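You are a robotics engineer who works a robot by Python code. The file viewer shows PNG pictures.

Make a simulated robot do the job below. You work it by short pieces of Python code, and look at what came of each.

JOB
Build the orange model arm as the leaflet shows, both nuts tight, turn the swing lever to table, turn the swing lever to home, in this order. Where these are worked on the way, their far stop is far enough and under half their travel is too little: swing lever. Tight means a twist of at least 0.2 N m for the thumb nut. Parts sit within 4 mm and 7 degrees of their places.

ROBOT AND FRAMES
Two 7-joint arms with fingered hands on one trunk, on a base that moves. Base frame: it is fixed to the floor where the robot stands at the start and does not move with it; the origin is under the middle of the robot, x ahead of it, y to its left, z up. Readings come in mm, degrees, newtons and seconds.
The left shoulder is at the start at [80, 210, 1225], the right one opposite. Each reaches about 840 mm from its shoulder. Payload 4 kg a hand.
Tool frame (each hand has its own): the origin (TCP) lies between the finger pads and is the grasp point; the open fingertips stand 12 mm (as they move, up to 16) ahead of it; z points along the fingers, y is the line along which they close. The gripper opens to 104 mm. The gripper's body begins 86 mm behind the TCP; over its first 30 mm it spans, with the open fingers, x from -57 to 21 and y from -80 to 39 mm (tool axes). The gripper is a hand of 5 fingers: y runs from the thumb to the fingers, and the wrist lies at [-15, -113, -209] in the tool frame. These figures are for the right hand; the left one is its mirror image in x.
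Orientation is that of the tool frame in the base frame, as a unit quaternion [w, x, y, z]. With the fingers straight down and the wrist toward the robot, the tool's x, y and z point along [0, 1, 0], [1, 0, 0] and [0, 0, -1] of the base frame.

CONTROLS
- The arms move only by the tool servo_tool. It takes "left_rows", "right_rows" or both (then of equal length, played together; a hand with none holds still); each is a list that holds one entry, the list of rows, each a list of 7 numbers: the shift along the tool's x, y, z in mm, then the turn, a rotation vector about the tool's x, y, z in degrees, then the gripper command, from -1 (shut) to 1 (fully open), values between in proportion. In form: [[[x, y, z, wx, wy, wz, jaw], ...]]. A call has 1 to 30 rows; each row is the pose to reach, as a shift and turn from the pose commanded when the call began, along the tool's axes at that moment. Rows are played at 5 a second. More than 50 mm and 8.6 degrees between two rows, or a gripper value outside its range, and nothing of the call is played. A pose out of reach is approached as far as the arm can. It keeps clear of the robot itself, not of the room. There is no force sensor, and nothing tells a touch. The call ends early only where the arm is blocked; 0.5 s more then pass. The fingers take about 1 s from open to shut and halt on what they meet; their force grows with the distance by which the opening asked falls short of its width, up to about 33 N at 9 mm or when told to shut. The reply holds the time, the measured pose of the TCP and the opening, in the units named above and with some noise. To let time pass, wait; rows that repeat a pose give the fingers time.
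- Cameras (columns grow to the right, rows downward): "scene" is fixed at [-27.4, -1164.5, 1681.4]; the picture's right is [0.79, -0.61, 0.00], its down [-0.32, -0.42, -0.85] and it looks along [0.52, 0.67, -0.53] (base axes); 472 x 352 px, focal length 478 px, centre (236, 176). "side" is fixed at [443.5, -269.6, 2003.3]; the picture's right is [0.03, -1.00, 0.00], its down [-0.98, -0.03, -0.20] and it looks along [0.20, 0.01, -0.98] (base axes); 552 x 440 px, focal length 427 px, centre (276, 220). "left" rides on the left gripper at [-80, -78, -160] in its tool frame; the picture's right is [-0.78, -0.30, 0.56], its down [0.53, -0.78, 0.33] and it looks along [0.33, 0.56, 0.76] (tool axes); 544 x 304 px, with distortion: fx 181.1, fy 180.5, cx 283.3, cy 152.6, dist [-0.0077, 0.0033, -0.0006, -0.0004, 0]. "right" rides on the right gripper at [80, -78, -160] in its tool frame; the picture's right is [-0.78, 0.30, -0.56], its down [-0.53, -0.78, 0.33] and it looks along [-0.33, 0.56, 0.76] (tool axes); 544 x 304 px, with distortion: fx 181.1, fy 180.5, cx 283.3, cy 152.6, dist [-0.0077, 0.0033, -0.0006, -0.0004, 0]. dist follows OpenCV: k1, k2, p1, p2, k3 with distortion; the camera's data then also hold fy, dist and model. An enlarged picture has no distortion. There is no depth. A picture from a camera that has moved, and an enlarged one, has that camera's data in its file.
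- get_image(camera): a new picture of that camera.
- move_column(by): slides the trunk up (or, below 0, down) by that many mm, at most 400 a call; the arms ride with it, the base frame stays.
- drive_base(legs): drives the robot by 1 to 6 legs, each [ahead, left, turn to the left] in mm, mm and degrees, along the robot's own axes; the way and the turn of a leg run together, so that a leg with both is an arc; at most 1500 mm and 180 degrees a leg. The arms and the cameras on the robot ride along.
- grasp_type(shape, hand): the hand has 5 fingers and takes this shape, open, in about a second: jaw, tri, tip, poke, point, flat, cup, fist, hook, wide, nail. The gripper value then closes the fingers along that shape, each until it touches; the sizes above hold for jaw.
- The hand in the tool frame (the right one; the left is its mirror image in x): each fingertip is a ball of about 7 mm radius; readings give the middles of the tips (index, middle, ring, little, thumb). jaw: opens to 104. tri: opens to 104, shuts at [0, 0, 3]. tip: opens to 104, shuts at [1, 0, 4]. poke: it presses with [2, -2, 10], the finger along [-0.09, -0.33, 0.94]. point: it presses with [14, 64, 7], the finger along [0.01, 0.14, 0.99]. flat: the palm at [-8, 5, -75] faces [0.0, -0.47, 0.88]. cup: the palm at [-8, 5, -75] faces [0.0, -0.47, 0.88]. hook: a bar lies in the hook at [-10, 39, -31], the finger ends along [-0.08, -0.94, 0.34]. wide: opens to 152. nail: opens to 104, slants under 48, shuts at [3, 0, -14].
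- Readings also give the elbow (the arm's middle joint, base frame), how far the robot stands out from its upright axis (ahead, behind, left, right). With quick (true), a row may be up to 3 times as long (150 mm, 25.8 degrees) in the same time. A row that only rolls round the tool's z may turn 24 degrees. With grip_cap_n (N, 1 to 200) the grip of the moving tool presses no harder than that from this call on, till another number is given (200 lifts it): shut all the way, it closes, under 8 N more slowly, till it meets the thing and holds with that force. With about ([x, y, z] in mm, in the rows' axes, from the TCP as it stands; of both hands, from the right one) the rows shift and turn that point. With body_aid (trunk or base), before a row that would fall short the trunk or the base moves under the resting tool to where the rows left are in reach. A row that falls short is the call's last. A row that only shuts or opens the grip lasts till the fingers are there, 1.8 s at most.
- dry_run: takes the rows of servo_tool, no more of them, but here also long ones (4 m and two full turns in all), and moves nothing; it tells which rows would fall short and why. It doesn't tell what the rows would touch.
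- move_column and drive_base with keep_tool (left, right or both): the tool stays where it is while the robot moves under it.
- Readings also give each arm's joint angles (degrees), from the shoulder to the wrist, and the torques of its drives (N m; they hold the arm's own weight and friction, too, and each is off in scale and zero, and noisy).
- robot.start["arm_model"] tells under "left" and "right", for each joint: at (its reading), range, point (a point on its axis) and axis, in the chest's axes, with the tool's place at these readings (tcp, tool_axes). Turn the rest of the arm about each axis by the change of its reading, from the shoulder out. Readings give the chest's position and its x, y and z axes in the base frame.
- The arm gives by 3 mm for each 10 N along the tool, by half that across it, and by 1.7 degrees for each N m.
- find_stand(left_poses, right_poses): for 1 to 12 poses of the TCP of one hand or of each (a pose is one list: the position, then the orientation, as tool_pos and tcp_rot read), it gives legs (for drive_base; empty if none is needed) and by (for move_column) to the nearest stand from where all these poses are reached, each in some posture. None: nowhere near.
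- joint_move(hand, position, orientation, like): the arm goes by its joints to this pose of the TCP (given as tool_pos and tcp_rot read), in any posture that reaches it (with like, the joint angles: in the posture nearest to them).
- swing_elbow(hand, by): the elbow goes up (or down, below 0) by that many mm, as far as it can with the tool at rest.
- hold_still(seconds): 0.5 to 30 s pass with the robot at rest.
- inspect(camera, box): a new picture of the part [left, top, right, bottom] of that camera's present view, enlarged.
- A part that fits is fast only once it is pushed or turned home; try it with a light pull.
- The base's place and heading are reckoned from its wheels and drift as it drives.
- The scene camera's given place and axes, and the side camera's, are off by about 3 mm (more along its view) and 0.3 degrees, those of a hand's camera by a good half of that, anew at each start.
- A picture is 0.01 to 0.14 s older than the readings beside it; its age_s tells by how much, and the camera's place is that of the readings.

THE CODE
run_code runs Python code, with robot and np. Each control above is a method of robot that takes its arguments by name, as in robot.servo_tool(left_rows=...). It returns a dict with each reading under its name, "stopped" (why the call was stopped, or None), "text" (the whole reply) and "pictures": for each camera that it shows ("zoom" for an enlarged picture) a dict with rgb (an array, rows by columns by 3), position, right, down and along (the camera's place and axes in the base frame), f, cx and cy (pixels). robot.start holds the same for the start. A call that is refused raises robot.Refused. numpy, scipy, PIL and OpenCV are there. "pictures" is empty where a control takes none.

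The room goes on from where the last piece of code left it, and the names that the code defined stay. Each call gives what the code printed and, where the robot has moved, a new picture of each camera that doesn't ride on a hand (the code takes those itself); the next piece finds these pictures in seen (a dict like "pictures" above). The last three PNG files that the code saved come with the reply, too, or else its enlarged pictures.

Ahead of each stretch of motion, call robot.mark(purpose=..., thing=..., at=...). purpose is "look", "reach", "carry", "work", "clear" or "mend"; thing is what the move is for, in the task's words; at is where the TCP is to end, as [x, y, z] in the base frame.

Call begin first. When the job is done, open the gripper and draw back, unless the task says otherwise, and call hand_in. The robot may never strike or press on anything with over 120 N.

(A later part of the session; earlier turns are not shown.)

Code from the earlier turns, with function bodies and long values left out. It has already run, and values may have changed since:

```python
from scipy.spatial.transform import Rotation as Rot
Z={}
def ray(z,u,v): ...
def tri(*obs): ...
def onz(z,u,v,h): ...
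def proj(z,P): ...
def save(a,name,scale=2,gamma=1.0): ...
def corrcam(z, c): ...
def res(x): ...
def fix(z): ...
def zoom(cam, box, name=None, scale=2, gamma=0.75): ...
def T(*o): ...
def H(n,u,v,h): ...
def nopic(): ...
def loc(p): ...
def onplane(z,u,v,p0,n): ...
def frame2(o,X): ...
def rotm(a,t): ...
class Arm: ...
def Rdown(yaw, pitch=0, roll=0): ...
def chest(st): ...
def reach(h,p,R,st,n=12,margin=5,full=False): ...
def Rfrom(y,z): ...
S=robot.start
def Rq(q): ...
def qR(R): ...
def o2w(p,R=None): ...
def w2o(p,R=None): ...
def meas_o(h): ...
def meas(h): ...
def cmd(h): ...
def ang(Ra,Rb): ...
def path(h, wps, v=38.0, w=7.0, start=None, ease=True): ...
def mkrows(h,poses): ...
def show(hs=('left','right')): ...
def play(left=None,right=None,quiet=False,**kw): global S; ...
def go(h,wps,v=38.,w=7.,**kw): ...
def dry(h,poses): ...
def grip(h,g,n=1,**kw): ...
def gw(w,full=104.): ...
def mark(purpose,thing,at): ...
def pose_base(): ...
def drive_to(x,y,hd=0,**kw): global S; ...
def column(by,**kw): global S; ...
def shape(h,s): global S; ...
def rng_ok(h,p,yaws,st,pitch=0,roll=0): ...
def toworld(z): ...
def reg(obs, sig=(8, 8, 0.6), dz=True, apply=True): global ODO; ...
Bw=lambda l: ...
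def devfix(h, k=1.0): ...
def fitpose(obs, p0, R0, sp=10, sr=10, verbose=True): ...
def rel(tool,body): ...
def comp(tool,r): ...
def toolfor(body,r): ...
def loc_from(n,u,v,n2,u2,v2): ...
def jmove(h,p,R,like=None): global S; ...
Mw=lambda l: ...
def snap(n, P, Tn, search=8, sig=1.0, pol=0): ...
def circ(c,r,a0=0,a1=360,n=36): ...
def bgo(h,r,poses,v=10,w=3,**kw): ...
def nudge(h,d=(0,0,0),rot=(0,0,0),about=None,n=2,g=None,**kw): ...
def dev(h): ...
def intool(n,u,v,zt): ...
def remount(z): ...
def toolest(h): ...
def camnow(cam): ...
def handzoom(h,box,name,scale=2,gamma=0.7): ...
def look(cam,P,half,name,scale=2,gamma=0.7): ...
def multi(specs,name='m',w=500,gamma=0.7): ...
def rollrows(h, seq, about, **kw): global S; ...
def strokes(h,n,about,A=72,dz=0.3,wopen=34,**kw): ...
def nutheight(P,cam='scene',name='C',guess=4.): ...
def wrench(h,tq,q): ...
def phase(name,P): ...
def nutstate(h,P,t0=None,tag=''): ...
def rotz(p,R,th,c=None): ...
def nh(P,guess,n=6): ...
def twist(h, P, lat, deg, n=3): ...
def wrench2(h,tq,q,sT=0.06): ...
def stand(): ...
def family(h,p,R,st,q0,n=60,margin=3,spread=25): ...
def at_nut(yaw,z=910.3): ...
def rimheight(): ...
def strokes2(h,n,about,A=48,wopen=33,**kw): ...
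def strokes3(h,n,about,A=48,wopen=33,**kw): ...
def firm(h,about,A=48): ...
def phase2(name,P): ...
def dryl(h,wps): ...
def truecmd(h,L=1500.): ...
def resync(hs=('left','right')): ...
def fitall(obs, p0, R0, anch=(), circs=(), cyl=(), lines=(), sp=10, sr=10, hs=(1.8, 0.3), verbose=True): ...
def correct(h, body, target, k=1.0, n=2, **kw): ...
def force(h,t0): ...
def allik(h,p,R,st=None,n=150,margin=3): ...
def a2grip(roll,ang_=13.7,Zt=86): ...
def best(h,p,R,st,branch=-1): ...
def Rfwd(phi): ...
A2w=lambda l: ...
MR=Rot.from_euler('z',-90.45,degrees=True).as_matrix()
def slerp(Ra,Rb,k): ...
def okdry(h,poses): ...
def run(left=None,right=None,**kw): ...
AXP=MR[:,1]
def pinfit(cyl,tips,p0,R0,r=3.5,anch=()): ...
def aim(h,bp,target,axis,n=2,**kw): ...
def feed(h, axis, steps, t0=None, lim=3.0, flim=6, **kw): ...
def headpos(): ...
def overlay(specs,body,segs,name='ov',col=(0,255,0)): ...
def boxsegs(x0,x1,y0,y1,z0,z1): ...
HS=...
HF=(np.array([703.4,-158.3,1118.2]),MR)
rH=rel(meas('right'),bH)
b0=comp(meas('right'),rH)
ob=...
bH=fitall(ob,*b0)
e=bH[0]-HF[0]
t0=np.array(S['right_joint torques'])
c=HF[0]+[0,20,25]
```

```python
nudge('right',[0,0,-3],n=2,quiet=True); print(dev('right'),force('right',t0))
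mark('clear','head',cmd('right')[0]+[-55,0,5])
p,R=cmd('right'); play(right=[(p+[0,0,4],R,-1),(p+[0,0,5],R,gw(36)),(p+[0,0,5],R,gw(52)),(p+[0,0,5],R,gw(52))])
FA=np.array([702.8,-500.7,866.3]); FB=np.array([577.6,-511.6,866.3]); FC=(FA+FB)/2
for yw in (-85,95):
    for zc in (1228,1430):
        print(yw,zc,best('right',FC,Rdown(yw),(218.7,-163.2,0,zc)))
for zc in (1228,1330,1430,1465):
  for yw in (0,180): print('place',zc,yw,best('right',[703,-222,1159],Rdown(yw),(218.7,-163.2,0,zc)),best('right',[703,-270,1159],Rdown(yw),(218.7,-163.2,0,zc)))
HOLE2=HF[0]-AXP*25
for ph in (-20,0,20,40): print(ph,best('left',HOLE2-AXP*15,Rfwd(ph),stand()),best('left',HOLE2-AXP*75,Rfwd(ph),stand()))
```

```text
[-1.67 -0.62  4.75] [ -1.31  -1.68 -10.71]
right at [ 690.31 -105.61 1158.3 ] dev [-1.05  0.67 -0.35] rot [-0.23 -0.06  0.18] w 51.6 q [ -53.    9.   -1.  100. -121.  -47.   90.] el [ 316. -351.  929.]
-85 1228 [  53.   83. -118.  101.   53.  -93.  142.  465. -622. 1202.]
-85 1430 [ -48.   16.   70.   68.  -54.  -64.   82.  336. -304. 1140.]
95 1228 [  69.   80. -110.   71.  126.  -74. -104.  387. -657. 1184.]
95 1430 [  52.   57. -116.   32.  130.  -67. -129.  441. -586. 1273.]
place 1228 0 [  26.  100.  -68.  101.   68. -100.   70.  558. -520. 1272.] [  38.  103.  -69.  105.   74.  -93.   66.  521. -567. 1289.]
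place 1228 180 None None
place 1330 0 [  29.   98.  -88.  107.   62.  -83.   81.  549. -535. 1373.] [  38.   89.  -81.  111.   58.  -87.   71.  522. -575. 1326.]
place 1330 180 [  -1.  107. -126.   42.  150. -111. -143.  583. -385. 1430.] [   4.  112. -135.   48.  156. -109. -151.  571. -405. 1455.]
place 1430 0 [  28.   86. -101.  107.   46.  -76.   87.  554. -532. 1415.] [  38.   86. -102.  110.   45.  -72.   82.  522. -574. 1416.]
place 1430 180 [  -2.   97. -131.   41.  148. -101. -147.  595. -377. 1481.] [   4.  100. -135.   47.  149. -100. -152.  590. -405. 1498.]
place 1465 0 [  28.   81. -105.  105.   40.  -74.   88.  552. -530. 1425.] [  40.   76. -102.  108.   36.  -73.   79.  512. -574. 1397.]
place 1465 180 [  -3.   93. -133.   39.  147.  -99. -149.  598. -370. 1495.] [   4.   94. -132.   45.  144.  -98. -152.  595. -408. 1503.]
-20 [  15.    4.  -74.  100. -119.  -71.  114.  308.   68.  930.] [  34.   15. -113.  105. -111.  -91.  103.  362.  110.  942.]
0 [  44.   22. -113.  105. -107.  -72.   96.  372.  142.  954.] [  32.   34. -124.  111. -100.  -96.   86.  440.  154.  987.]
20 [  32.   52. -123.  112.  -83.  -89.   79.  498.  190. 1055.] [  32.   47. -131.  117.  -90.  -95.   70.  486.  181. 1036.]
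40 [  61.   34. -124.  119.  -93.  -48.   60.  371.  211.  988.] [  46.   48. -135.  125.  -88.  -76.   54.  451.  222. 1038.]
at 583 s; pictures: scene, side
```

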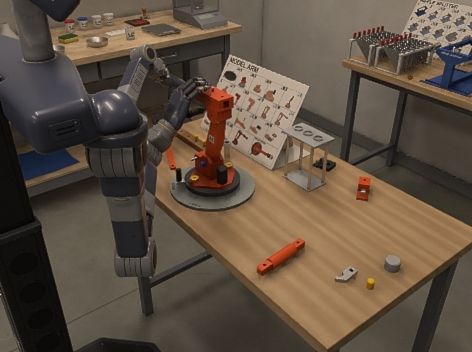

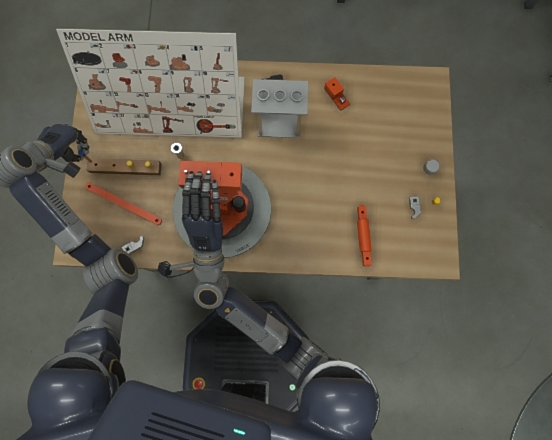

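```python
p,R=cmd('right')
for yw in (-85,95):
    Rf=Rdown(yw); Rd=Rdown(0)
    gp=FC+Rf[:,0]*14
    wps=[(p+[-52,0,0],R,gw(56),20),(np.array([650,-230,1165.]),slerp(R,Rd,0.15),gw(56)),(np.array([705,-400,1130.]),slerp(slerp(R,Rd,0.65),Rf,0.15),gw(56)),(np.array([680,-490,1000.]),slerp(Rd,Rf,0.7),gw(56)),(gp+[0,0,50],Rf,gw(56))]
    pr=path('right',wps); print(yw,len(pr),dry('right',pr).split('\n')[0][:250])
    print('   ',dryl('right',[(x[0],x[1]) for x in pr[::2]]+[(gp,Rf)])[:250])
print(meas('left'),S['left_joint angles'] if 'left_joint angles' in S else '')
```

```text
-85 26 every row is in reach
    every row is in reach
95 27 every row is in reach
    every row is in reach
(array([815.86, 236.25, 966.8 ]), array([[ 0.17,  0.98, -0.  ],
       [ 0.98, -0.17, -0.  ],
       [-0.  ,  0.  , -1.  ]])) [18.3, 49.9, 19.3, 70.2, 10.4, -90.9, -41.6]
at 583 s; pictures: scene, side
```

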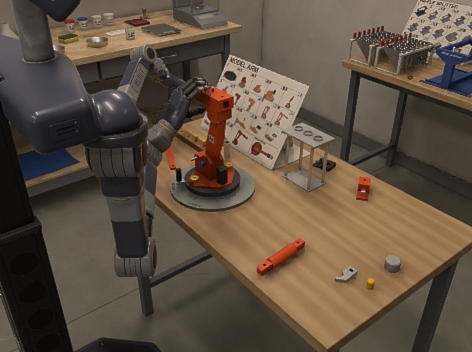

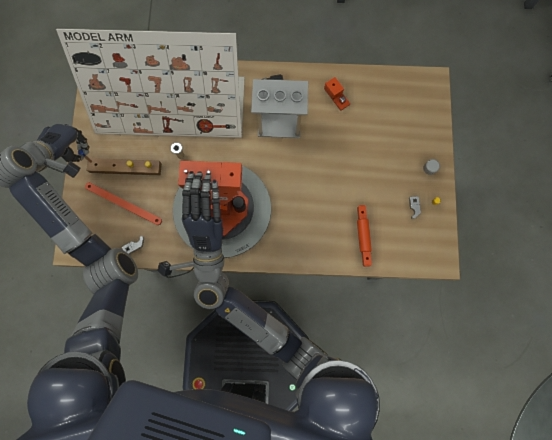

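```python
PR={}
for yw in (-85,95):
    Rf=Rdown(yw); Rd=Rdown(0)
    gp=FC+Rf[:,0]*14
    wps=[(p+[-52,0,0],R,gw(56),20),(np.array([650,-230,1165.]),slerp(R,Rd,0.15),gw(56)),(np.array([705,-400,1130.]),slerp(slerp(R,Rd,0.65),Rf,0.15),gw(56)),(np.array([680,-490,1000.]),slerp(Rd,Rf,0.7),gw(56)),(gp+[0,0,50],Rf,gw(56))]
    PR[yw]=path('right',wps); print(yw,dry('right',PR[yw]))
multi([('side',FC,95,'S'),('scene',FC,95,'C')],w=750,name='m')
```

```text
-85 every row is in reach
right fingertips at the last pose, as now bent (base frame): [[669.0, -533.0, 912.0], [653.0, -534.0, 912.0], [636.0, -536.0, 916.0], [622.0, -541.0, 928.0], [657.0, -467.0, 913.0]]
95 every row is in reach
right fingertips at the last pose, as now bent (base frame): [[624.0, -471.0, 912.0], [640.0, -469.0, 912.0], [657.0, -468.0, 916.0], [671.0, -463.0, 928.0], [636.0, -537.0, 913.0]]
at 583 s; pictures: scene, side, m.png
```

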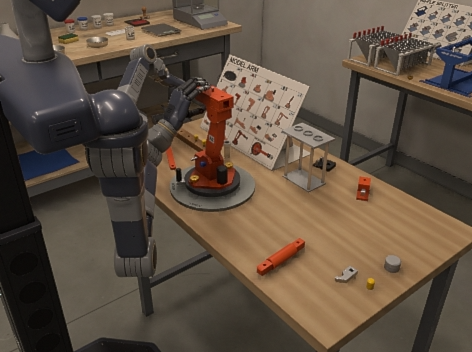

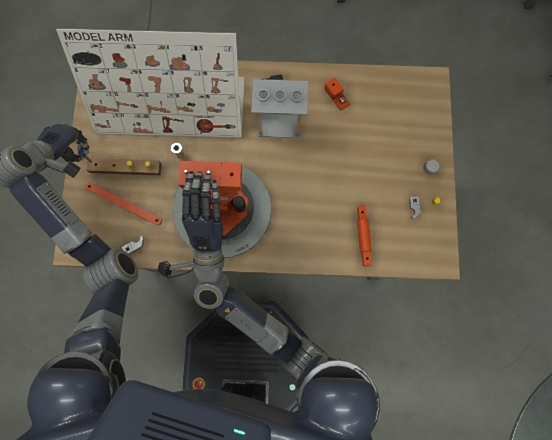

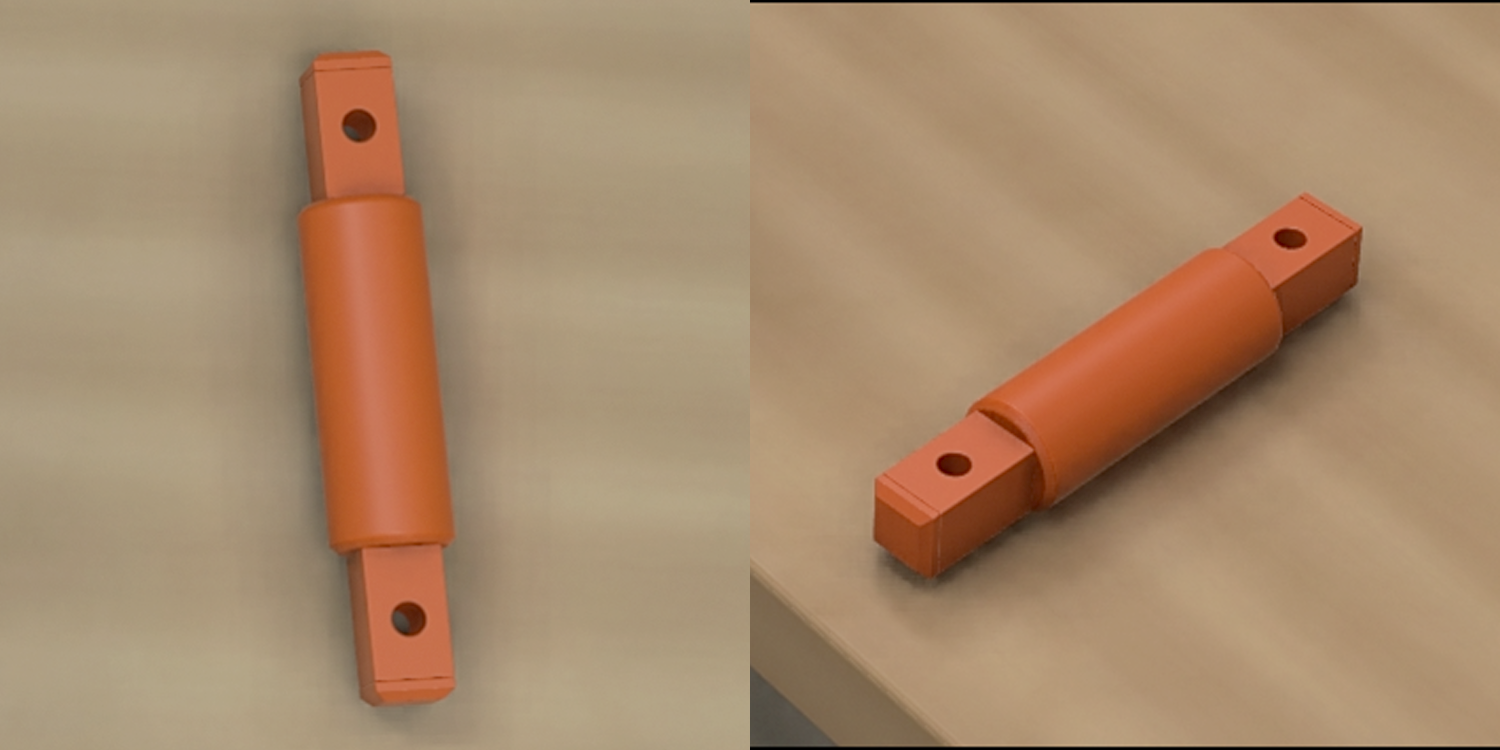

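```python
ha,e1=T('S',359,125,'C',1290,238); hb,e2=T('S',408,618,'C',954,464); print(ha,e1,hb,e2,np.linalg.norm(ha-hb))
zt=(ha[2]+hb[2])/2; ux=(ha-hb); ux[2]=0; ux/=np.linalg.norm(ux); FR=np.array([ux,np.cross([0,0,1],ux),[0,0,1]]).T; FO=(ha+hb)/2-[0,0,10]
for nm_,u,v in [('far l',314,70),('far r',391,66),('near l',374,682),('near r',453,677),('far root l',328,197),('far root r',405,195),('near root l',362,548),('near root r',441,545)]: print(nm_,FR.T@(H('S',u,v,zt)-FO))
for nm_,u,v in [('far l',1300,198),('far r',1357,231),('near l',883,476),('near r',941,512)]: print('C',nm_,FR.T@(H('C',u,v,zt)-FO))
print(np.degrees(np.arctan2(ux[1],ux[0])),FO)
```

```text
[ 702.82 -500.79  875.53] [0.07, 0.07] [ 577.59 -511.8   875.46] [0.06, 0.06] 125.70919281577322
far l [77.86 10.   10.  ]
far r [77.8 -9.7 10. ]
near l [-78.17   9.97  10.  ]
near r [-78.04  -9.72  10.  ]
far root l [44.76  9.6  10.  ]
far root r [44.17 -9.93 10.  ]
near root l [-44.74   9.69  10.  ]
near root r [-45.1  -10.06  10.  ]
C far l [77.21  8.93 10.  ]
C far r [ 77.75 -10.    10.  ]
C near l [-78.69   8.84  10.  ]
C near r [-77.45  -9.63  10.  ]
5.0214231375438345 [ 640.2  -506.29  865.49]
at 583 s; pictures: none, as the robot has not moved
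```

```python
Rf=Rdown(95); Rd=Rdown(0); gpF=FO+Rf[:,0]*2+[0,0,2.0]
wps=[(p+[-52,0,0],R,gw(56),20),(np.array([650,-230,1165.]),slerp(R,Rd,0.15),gw(66)),(np.array([705,-400,1130.]),slerp(slerp(R,Rd,0.65),Rf,0.15),gw(80)),(np.array([680,-490,1000.]),slerp(Rd,Rf,0.7),1),(gpF+[0,0,55],Rf,1)]
pr=path('right',wps)
mark('reach','forearm',gpF)
run(right=pr); shape('right','tri')
multi([('right',FO,95,'R'),('side',HF[0]+[0,20,25],85,'S'),('scene',HF[0]+[0,20,25],85,'C')],w=600,name='m')
FS=boxsegs(-78,78,-9.85,9.85,-10,10)+[((62.85,0,10),(62.85,0,14)),((-62.85,0,10),(-62.85,0,14))]
overlay(['R'],(FO,FR),FS); print(proj(Z['R'],ha),proj(Z['R'],hb))
```

```text
right at [ 638.23 -506.91  922.4 ] dev [ 0.02 -0.44 -0.09] rot [-0.11 -0.   -0.19] w 100.1 q [  61.   48.  -48.   76.   75. -115.  -92.] el [ 393. -571. 1019.]
[[8.0, 57.1, 3.1], [-9.4, 59.6, 3.5], [-25.1, -7.1, -53.0], [-36.0, -8.3, -56.7], [0.4, -58.8, 2.2]]
[468.73 380.53] [129.23 191.73]
at 591 s; pictures: scene, side, m.png, ov.png
```

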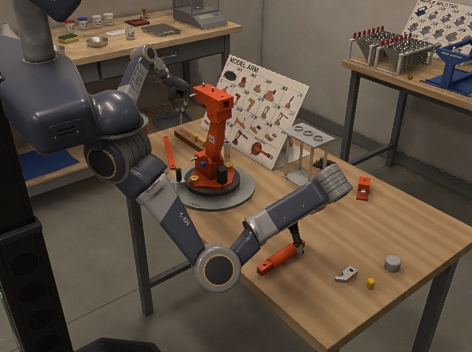

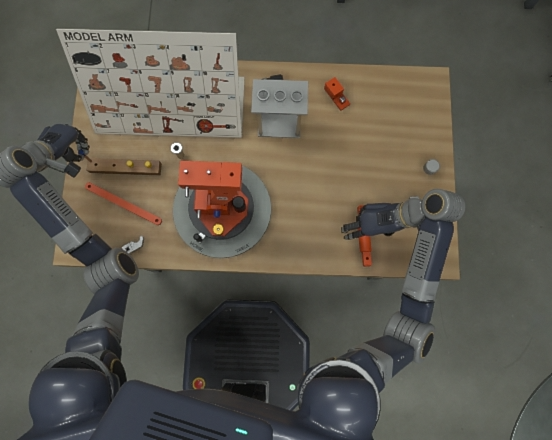

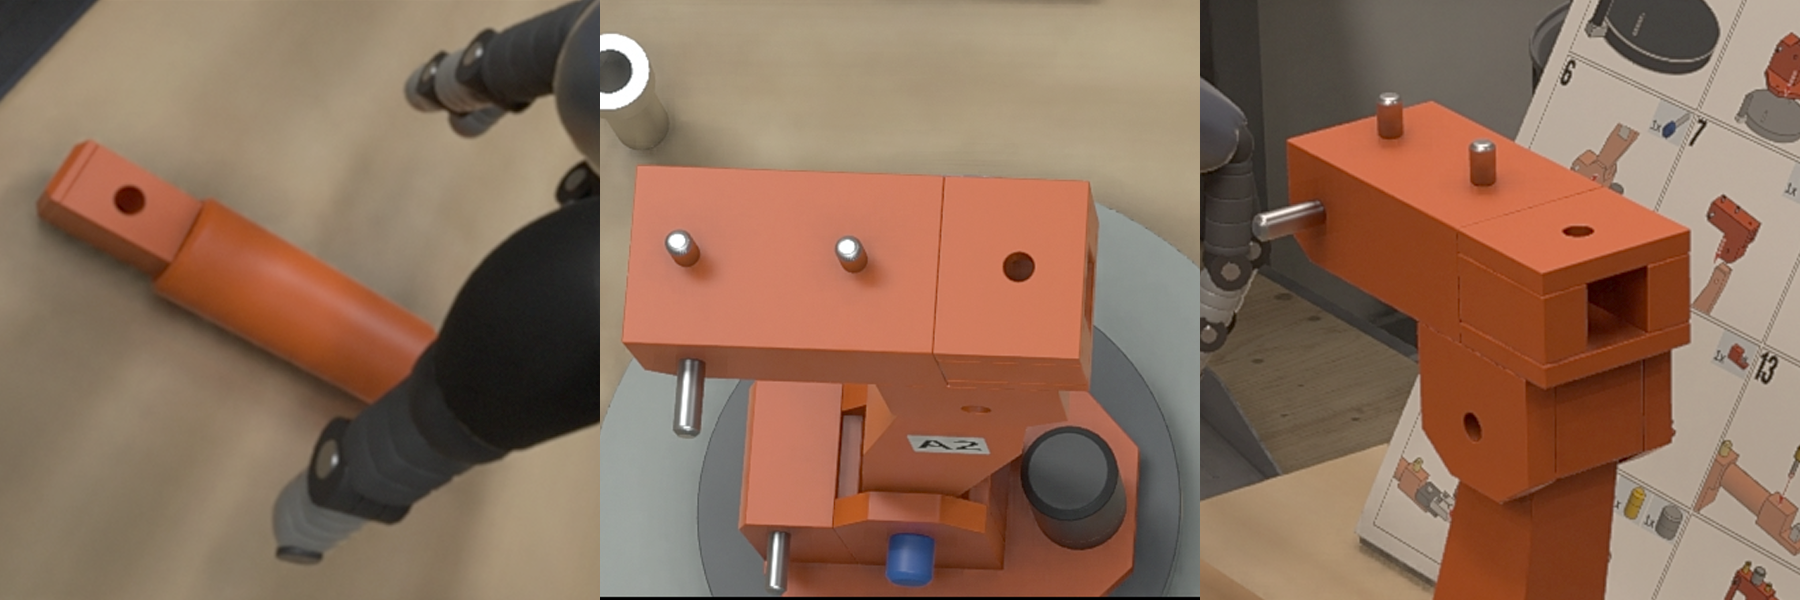

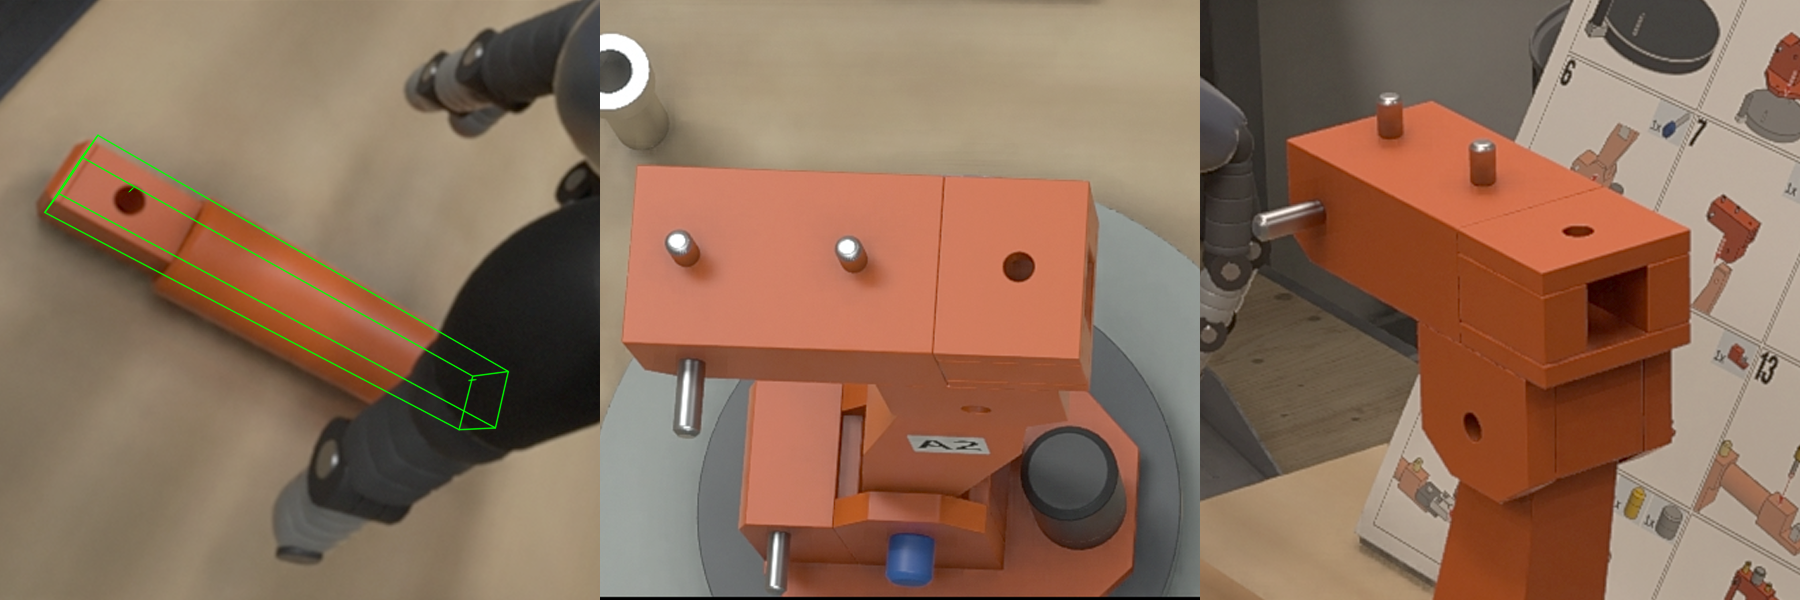

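```python
ob=[('S',[-90,25,57],638,166),('S',[34,25,57],1089,182),('S',[34,-25,57],1079,358),('S',[34,-25,24],1088,390),('S',[0,-25,0],976,409),('S',[-90,-25,57],624,341),
    ('C',[34,-25,57],1542,275),('C',[34,25,57],1689,230),('C',[34,-25,24],1546,387),('C',[34,25,24],1689,342),('C',[0,-25,0],1472,426),('C',[-90,-25,57],1288,138),('C',[-90,25,57],1433,102)]
HD=fitall(ob,*HF); print('head',HD[0],np.degrees(Rot.from_matrix(HD[1]@MR.T).as_rotvec()))
hl=lambda P:HD[1].T@(P-HD[0])
for nm_,o_ in dict(pegtip=('S',685,433,'C',1258,224),pegroot=('S',692,361,'C',1320,209),cap1=('S',678,241,'C',1389,98),cap2=('S',847,248,'C',1482,145),yh=('S',1019,266,'C',1578,231),hole=('S',976,409,'C',1472,426)).items():
    x_,e_=T(*o_); print(nm_,x_,hl(x_),e_)
for u,v in [(1587,286),(1647,266),(1648,326),(1588,347)]: print(hl(onplane(Z['C'],u,v,HD[0]+HD[1]@[34,0,0],HD[1][:,0])))
off=H('R',129,199,zt)-hb; print('off',off)
run(right=path('right',[(gpF+off*0.8+[0,0,22],Rf,gw(50),22),(gpF+off*0.8,Rf,gw(42),12)]))
grip('right',-1,grip_cap_n=22); print(S['right_fingertips'])
multi([('right',FO,95,'R'),('side',FO,95,'S'),('scene',FO,95,'C')],w=600,name='m'); overlay(['R','S','C'],(FO,FR),FS)
```

```text
fit shift [ 0.46 -0.54  0.27] rot [0.08 0.25 0.07] sd [0.3  0.24 0.24 0.21 0.33 0.16] 
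 cams [] [] 
 res [ 0.1  0.  -0.1  0.2 -0.1 -0.1 -0.   0.2  0.3 -0.1 -0.3 -0.1  0.1 -0.3  0.2  0.4 -0.6 -0.1  0.1  0.1  0.5 -0.1  0.1  0.2 -0.4 -0.3]
head [ 703.86 -158.84 1118.47] [0.08 0.25 0.07]
pegtip [ 658.42  -83.94 1159.86] [-74.66 -46.12  41.07] [0.03, 0.03]
pegroot [ 679.24  -84.31 1159.32] [-74.42 -25.3   40.63] [0.07, 0.07]
cap1 [ 704.83  -84.06 1186.72] [-74.88   0.17  68.14] [0.16, 0.16]
cap2 [ 704.46 -129.84 1186.69] [-29.11   0.1   68.18] [0.0, 0.0]
yh [ 704.14 -175.17 1175.86] [16.24  0.13 57.41] [0.14, 0.14]
hole [ 678.64 -158.36 1118.48] [ -0.32 -25.22  -0.11] [0.11, 0.11]
[ 34.   -10.15  49.77]
[34.   10.28 50.48]
[34.   10.61 32.67]
[34.   -9.98 31.81]
off [ 1.11 -1.78  0.04]
right at [ 639.71 -508.43  868.  ] dev [ 0.6  -0.54  0.48] rot [ 0.    0.   -0.19] w 40.0 q [  66.   48.  -60.   71.   78. -105.  -97.] el [ 375. -578. 1022.]
right at [ 639.71 -508.43  868.1 ] dev [ 0.6  -0.54  0.58] rot [ 0.    0.   -0.19] w 21.9 q [  66.   48.  -60.   72.   78. -105.  -97.] el [ 375. -578. 1022.]
[[9.0, 19.1, 3.6], [-9.0, 19.6, 4.3], [-25.3, -6.6, -61.5], [-36.5, -7.2, -67.1], [0.5, -18.9, 2.9]]
at 594 s; pictures: scene, side, m.png, ov.png
```

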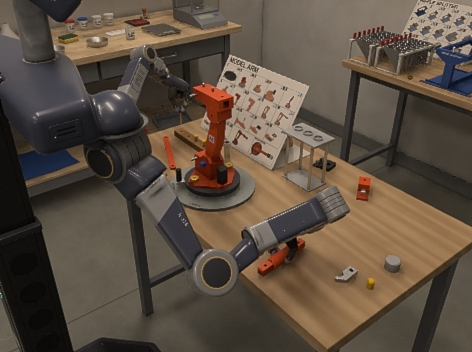

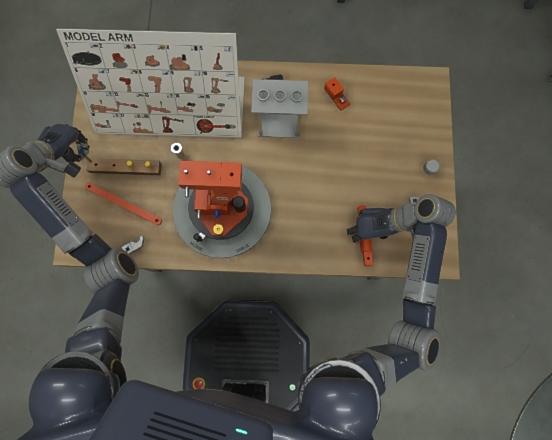

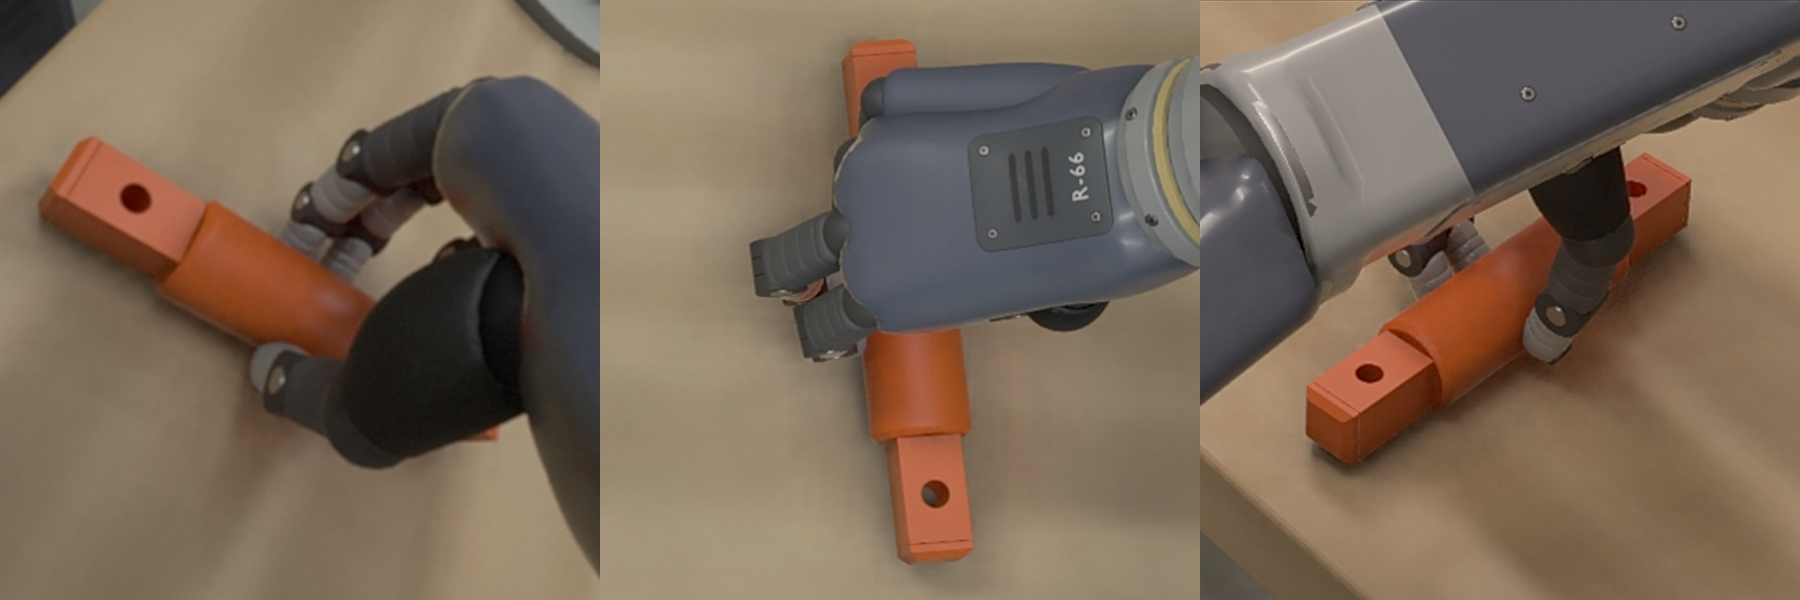

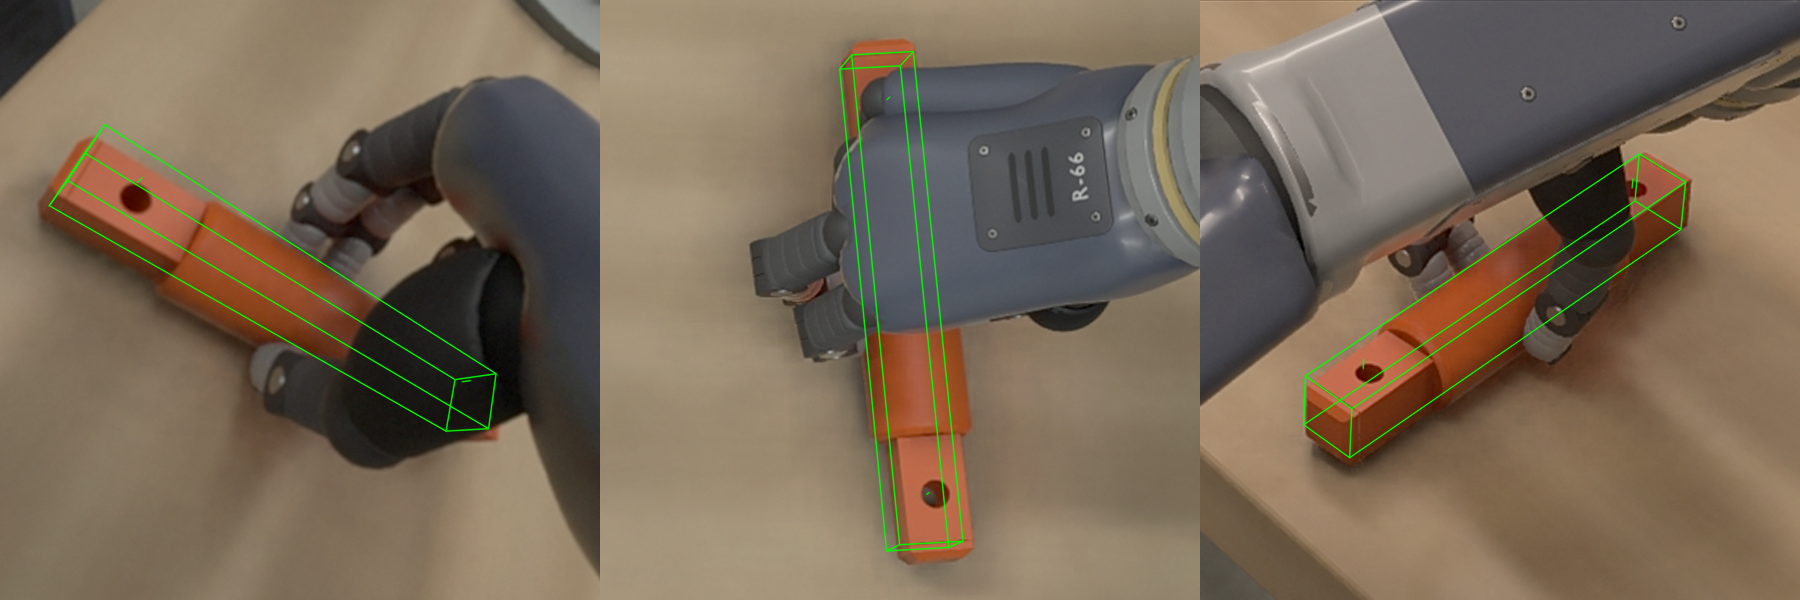

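```python
HOLE2=np.array([678.64,-158.45,1118.48])
mark('carry','second blue pin',HOLE2-AXP*15)
column(220); show(); print(stand(), S['right_fingertips'])
pL,RL=cmd('left')
multi([('left',pL-[0,0,25],50,'L'),('side',pL-[0,0,25],50,'S'),('scene',pL-[0,0,25],50,'C')],w=600,name='m')
for ph in (0,45,70,90,110): print(ph,best('left',HOLE2-AXP*15,Rfwd(ph),stand()),best('left',HOLE2-AXP*75,Rfwd(ph),stand()))
```

```text
None [223.5, -167.6, 1447.6]
left at [ 817.64  234.92 1185.9 ] dev [ 1.56 -0.59 -1.18] rot [-0.05  0.05 -0.06] w 7.6 q [ 18.  50.  19.  70.  10. -91. -42.] el [ 503.  108. 1238.]
right at [ 640.12 -507.64 1085.4 ] dev [ 0.74  0.77 -1.72] rot [-0.02 -0.01 -0.2 ] w 21.9 q [  66.   48.  -60.   72.   78. -105.  -97.] el [ 374. -583. 1238.]
(np.float64(218.74844578217372), np.float64(-163.24132196975305), np.float64(-0.11072763386847806), 1447.6) [[9.0, 19.1, 3.6], [-9.0, 19.6, 4.3], [-26.0, -5.0, -64.5], [-36.6, -4.7, -71.2], [0.5, -18.9, 2.9]]
0 [  28.    0.  -78.   58. -141.  -84.  139.  288.   62. 1148.] [  52.   11. -132.   63. -119.  -99.  125.  330.  110. 1155.]
45 [  54.   30. -136.   77. -114.  -72.   90.  384.  186. 1195.] None
70 [  65.   34. -140.   90. -111.  -50.   65.  365.  217. 1208.] None
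90 [  55.   44. -139.   98.  -84.  -48.   34.  414.  233. 1241.] None
110 [  56.   43. -135.  105.  -60.  -43.   -5.  411.  233. 1239.] [  43.   50. -147.  110.  -59.  -66.    3.  470.  218. 1269.]
at 597 s; pictures: scene, side, m.png
```

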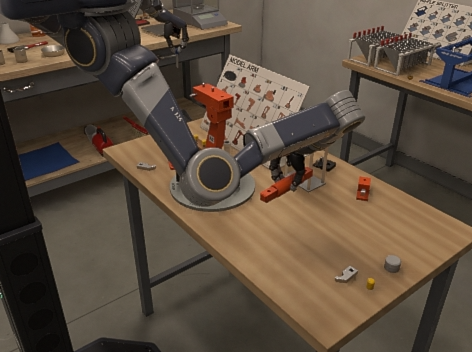

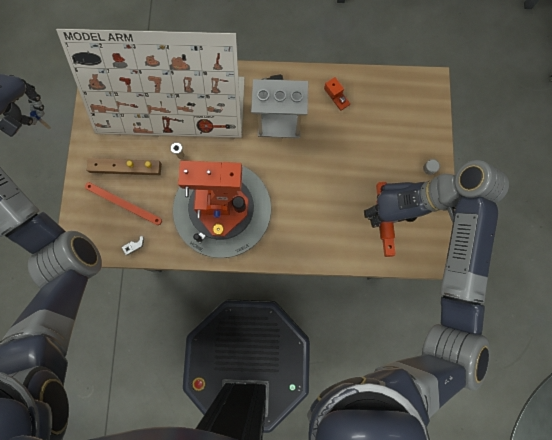

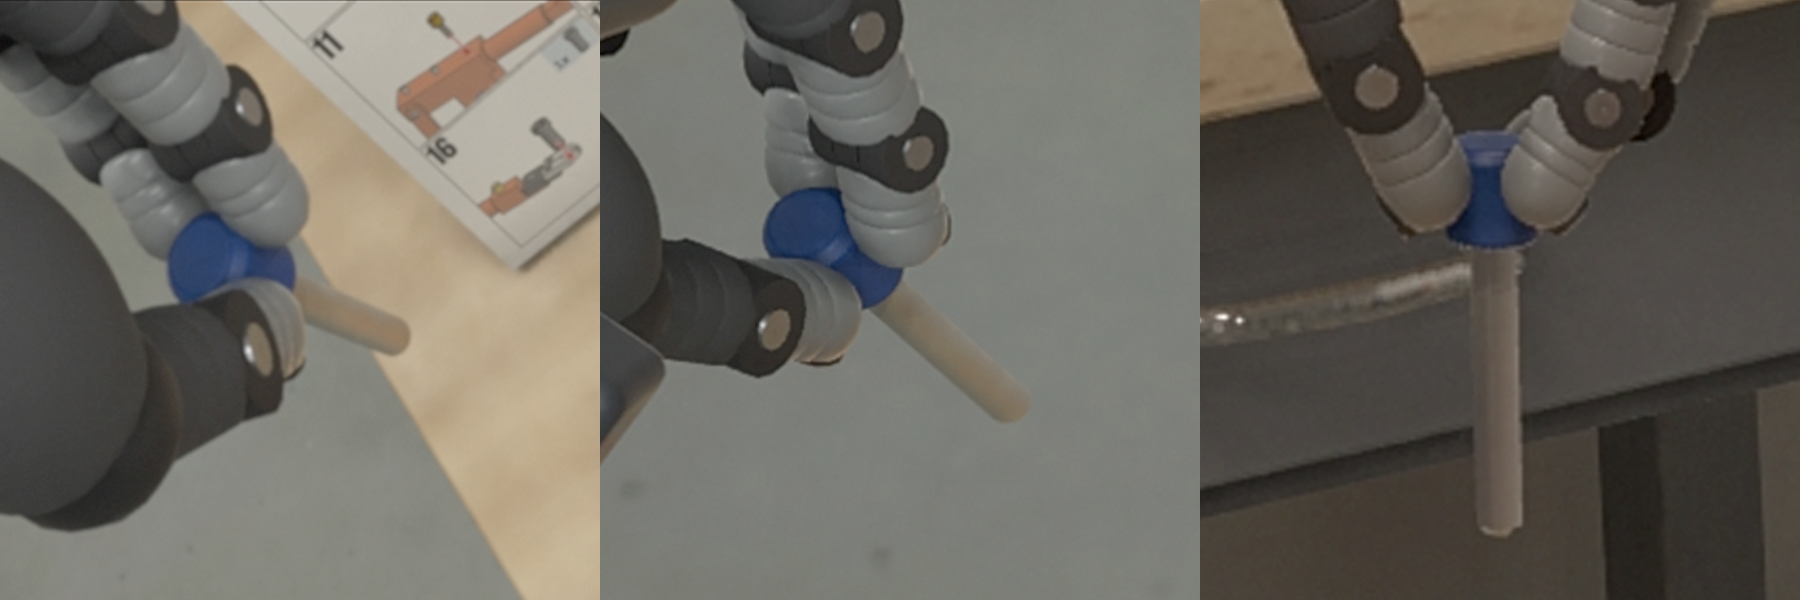

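```python
pm_,Rm_=meas('left')
bp=pinfit([('S',905,288),('S',1020,388),('S',878,312),('S',995,415),('C',1471,260),('C',1478,520),('C',1517,260),('C',1523,520)],[('S',1010,404),('C',1500,530)],pm_+Rm_@[0,0,65],Rm_)
rP=rel((pm_,Rm_),bp); print(rP[0],rP[1][:,2])
def pintool(phi,tip,axis=None):
    axis=AXP if axis is None else axis
    R_=Rfwd(phi); a_=R_@rP[1][:,2]; rv=np.cross(a_,axis); R_=Rot.from_rotvec(rv/np.linalg.norm(rv)*np.arcsin(np.linalg.norm(rv))).as_matrix()@R_
    return tip-R_@rP[0],R_
PL={}
for ph in (0,20,45,70,90,110):
    tp,tR=pintool(ph,HOLE2-AXP*8)
    wps=[(np.array([700,130,1170.]),slerp(RL,tR,0.35),-1),(np.array([600,-30,1130.]),slerp(RL,tR,0.85),-1),(tp+[-12,15,0],tR,-1),(tp,tR,-1,15)]
    PL[ph]=path('left',wps); print(ph,tp,len(PL[ph]),dryl('left',[(x[0],x[1]) for x in PL[ph]]+[(tp+AXP*60,tR)])[:230])
```

```text
fit shift [-2.74  2.85  1.37] rot [ 1.09  1.69 -0.  ] sd [ 0.43  0.58  0.57  5.38  3.54 10.  ] 
 cams [] [] 
 res [-0.1  0.2  0.2 -0.  -0.5 -0.2 -0.6 -0.5  0.3  0.4  0.3  0.2]
[ 2.33 -3.19 63.63] [ 0.01 -0.03  1.  ]
0 [ 606.91 -159.35 1119.61] 17 every row is in reach
20 [ 606.91 -159.65 1119.05] 17 every row is in reach
45 [ 606.9  -159.72 1118.25] 18 every row is in reach
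70 [ 606.91 -159.45 1117.5 ] 19 every row is in reach
90 [ 606.91 -159.02 1117.02] 20 every row is in reach
110 [ 606.91 -158.45 1116.72] 21 every row is in reach
at 597 s; pictures: scene, side
```

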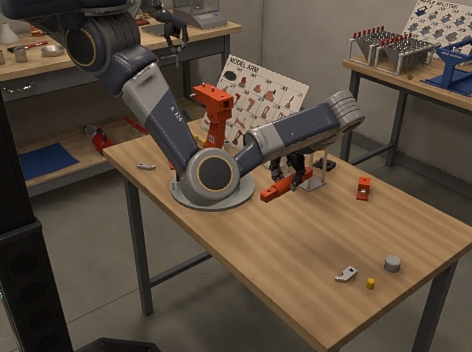

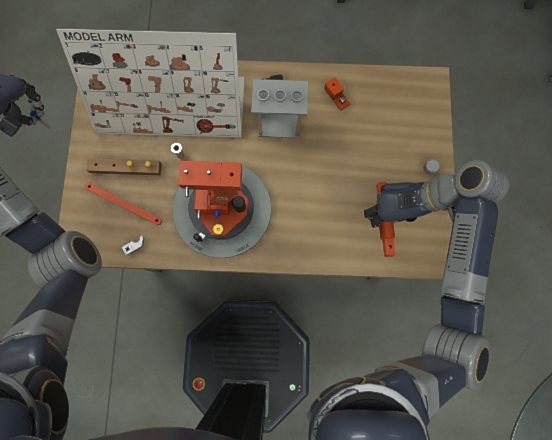

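```python
tp,tR=pintool(10,HOLE2-AXP*8)
wps=[(np.array([700,130,1170.]),slerp(RL,tR,0.35),-1),(np.array([600,-30,1130.]),slerp(RL,tR,0.85),-1),(tp+[-10,15,0],tR,-1),(tp,tR,-1,15)]
pl=path('left',wps)
pr=path('right',[(np.array([704,-430,1162.]),Rdown(0),-1)],w=6)
print(len(pl),len(pr))
run(left=pl,right=pr)
c=HOLE2-AXP*25
multi([('left',c,50,'L'),('side',c,50,'S'),('scene',c,50,'C')],w=600,name='m')
b0=comp(meas('left'),rP); print(b0[0],[proj(Z[n],b0[0]) for n in 'LSC'],[proj(Z[n],HOLE2) for n in 'LSC'])
```

```text
17 17
left at [ 606.44 -159.33 1118.3 ] dev [-0.46  0.19 -1.04] rot [0.27 0.06 0.19] w 6.6 q [-49.  -9.  -7.  65.  34.  85. -51.] el [ 257.   95. 1156.]
right at [ 704.54 -428.74 1162.1 ] dev [0.54 1.26 0.1 ] rot [ 0.16 -0.16 -0.  ] w 21.0 q [ 58.  32. -57. 110.  24. -88.  11.] el [ 365. -509. 1188.]
[ 670.17 -157.98 1117.37] [array([344.61, 324.32]), array([904.5 , 205.49]), array([1580.18,  279.87])] [array([363.55, 326.18]), array([909.31, 154.95]), array([1622.69,  261.76])]
at 602 s; pictures: scene, side, m.png
```

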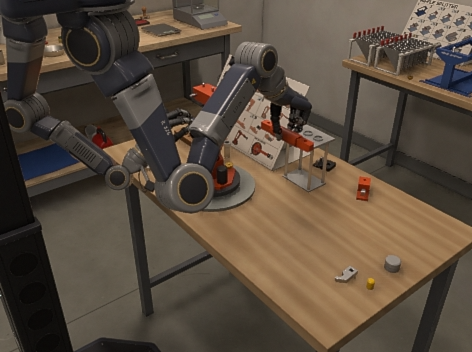

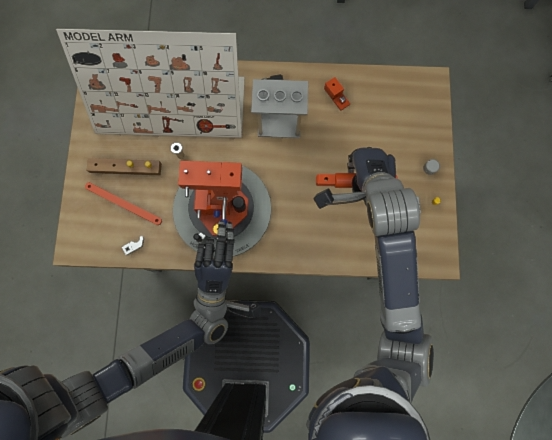

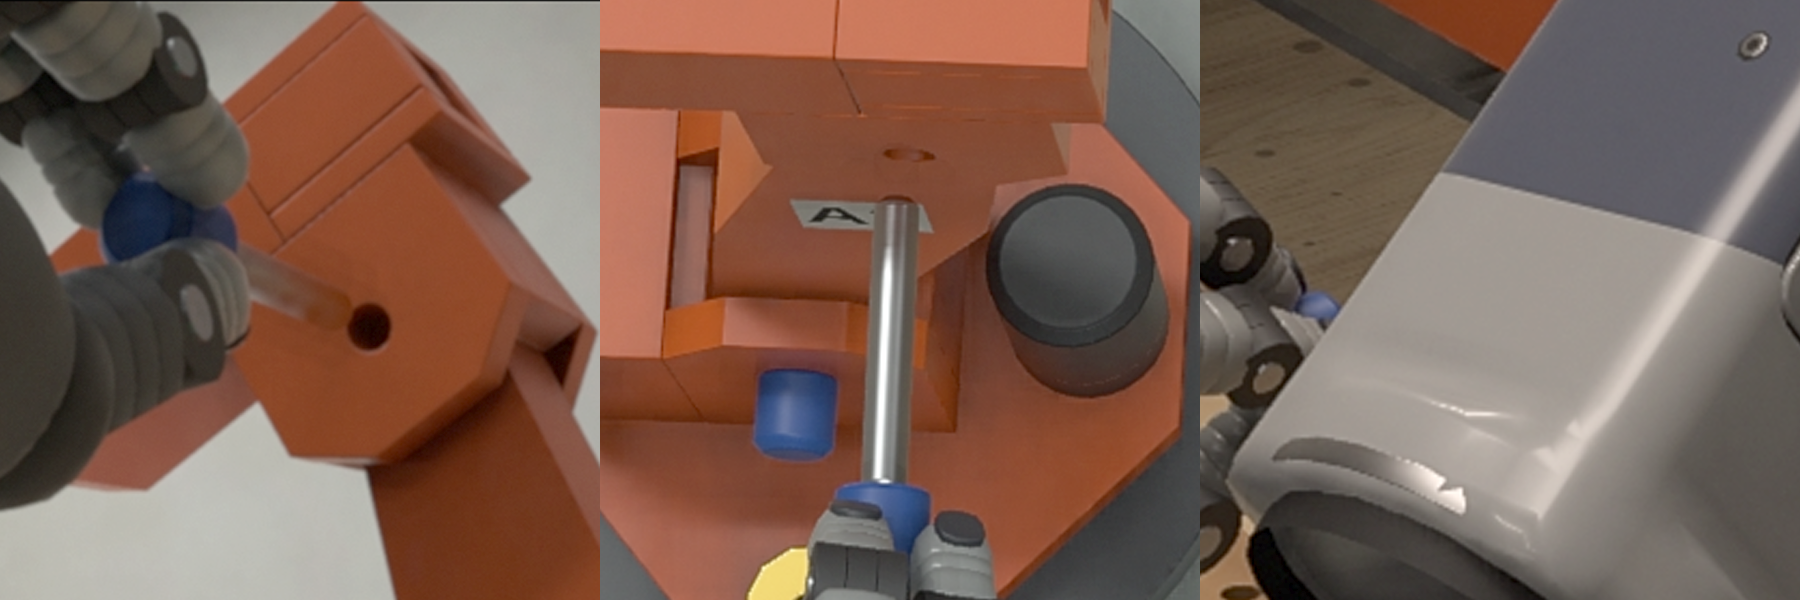

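```python
mark('look','second blue pin',cmd('right')[0])
S=robot.swing_elbow(hand='right',by=260); print(S['stopped']); show()
multi([('left',c,50,'L'),('side',c,50,'S'),('scene',c,50,'C')],w=600,name='m')
```

```text
None
left at [ 606.44 -159.63 1118.1 ] dev [-0.47 -0.11 -1.24] rot [0.27 0.06 0.19] w 6.6 q [-49.  -9.  -7.  65.  34.  84. -51.] el [ 254.   95. 1158.]
right at [ 704.64 -428.74 1161.8 ] dev [ 0.64  1.26 -0.2 ] rot [ 0.16 -0.   -0.  ] w 20.9 q [  67.   89. -107.  110.   50.  -51.   60.] el [ 404. -657. 1450.]
at 605 s; pictures: scene, side, m.png
```

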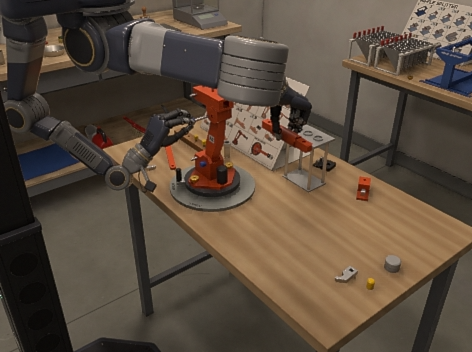

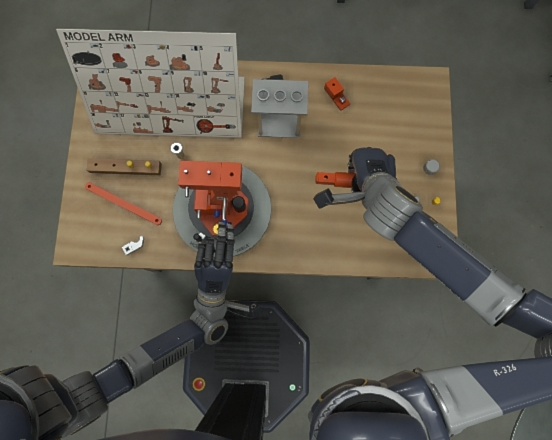

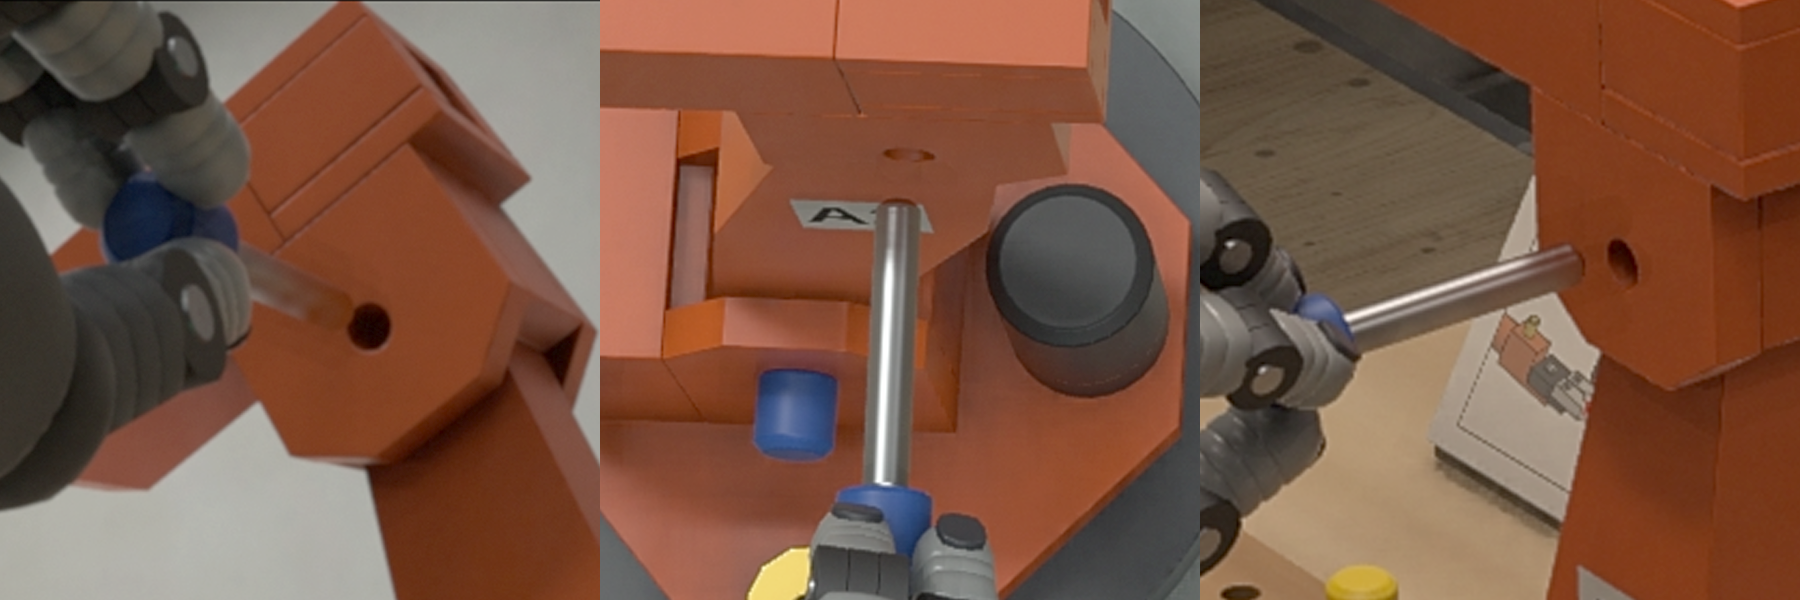

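```python
bp=pinfit([('S',875,220),('S',863,475),('S',920,220),('S',909,475),('C',1360,306),('C',1565,244),('C',1370,348),('C',1575,287)],[('S',898,206),('C',1578,264)],*b0)
print(bp[0],bp[1][:,2],HOLE2-bp[0],AXP)
rP=rel(meas('left'),bp)
mark('work','second blue pin',HOLE2-AXP*15)
aim('left',bp,HOLE2-AXP*3,AXP)
multi([('left',c,50,'L'),('side',c,50,'S'),('scene',c,50,'C')],w=600,name='m')
PS=[((0,0,0),(0,0,-50))]; overlay(['L','S','C'],(HOLE2,Rfwd(0)),PS)
```

```text
fit shift [-0.48  0.64  2.79] rot [0.01 1.14 0.95] sd [ 0.53  0.3   0.35 10.    0.71  0.64] 
 cams [] [] 
 res [ 0.1 -0.3 -0.5  0.   0.3  0.3  0.2  0.3  0.   0.2  0.   0.1]
[ 669.69 -157.33 1120.16] [ 1.    0.01 -0.02] [ 8.95 -1.12 -1.68] [ 1.   -0.01  0.  ]
left at [ 612.24 -159.41 1114.3 ] dev [-0.61 -0.05 -2.04] rot [-0.06  0.24 -0.03] w 6.6 q [-48.  -8.  -5.  63.  32.  85. -47.] el [ 258.   91. 1154.]
at 605 s; pictures: scene, side, m.png, ov.png
```

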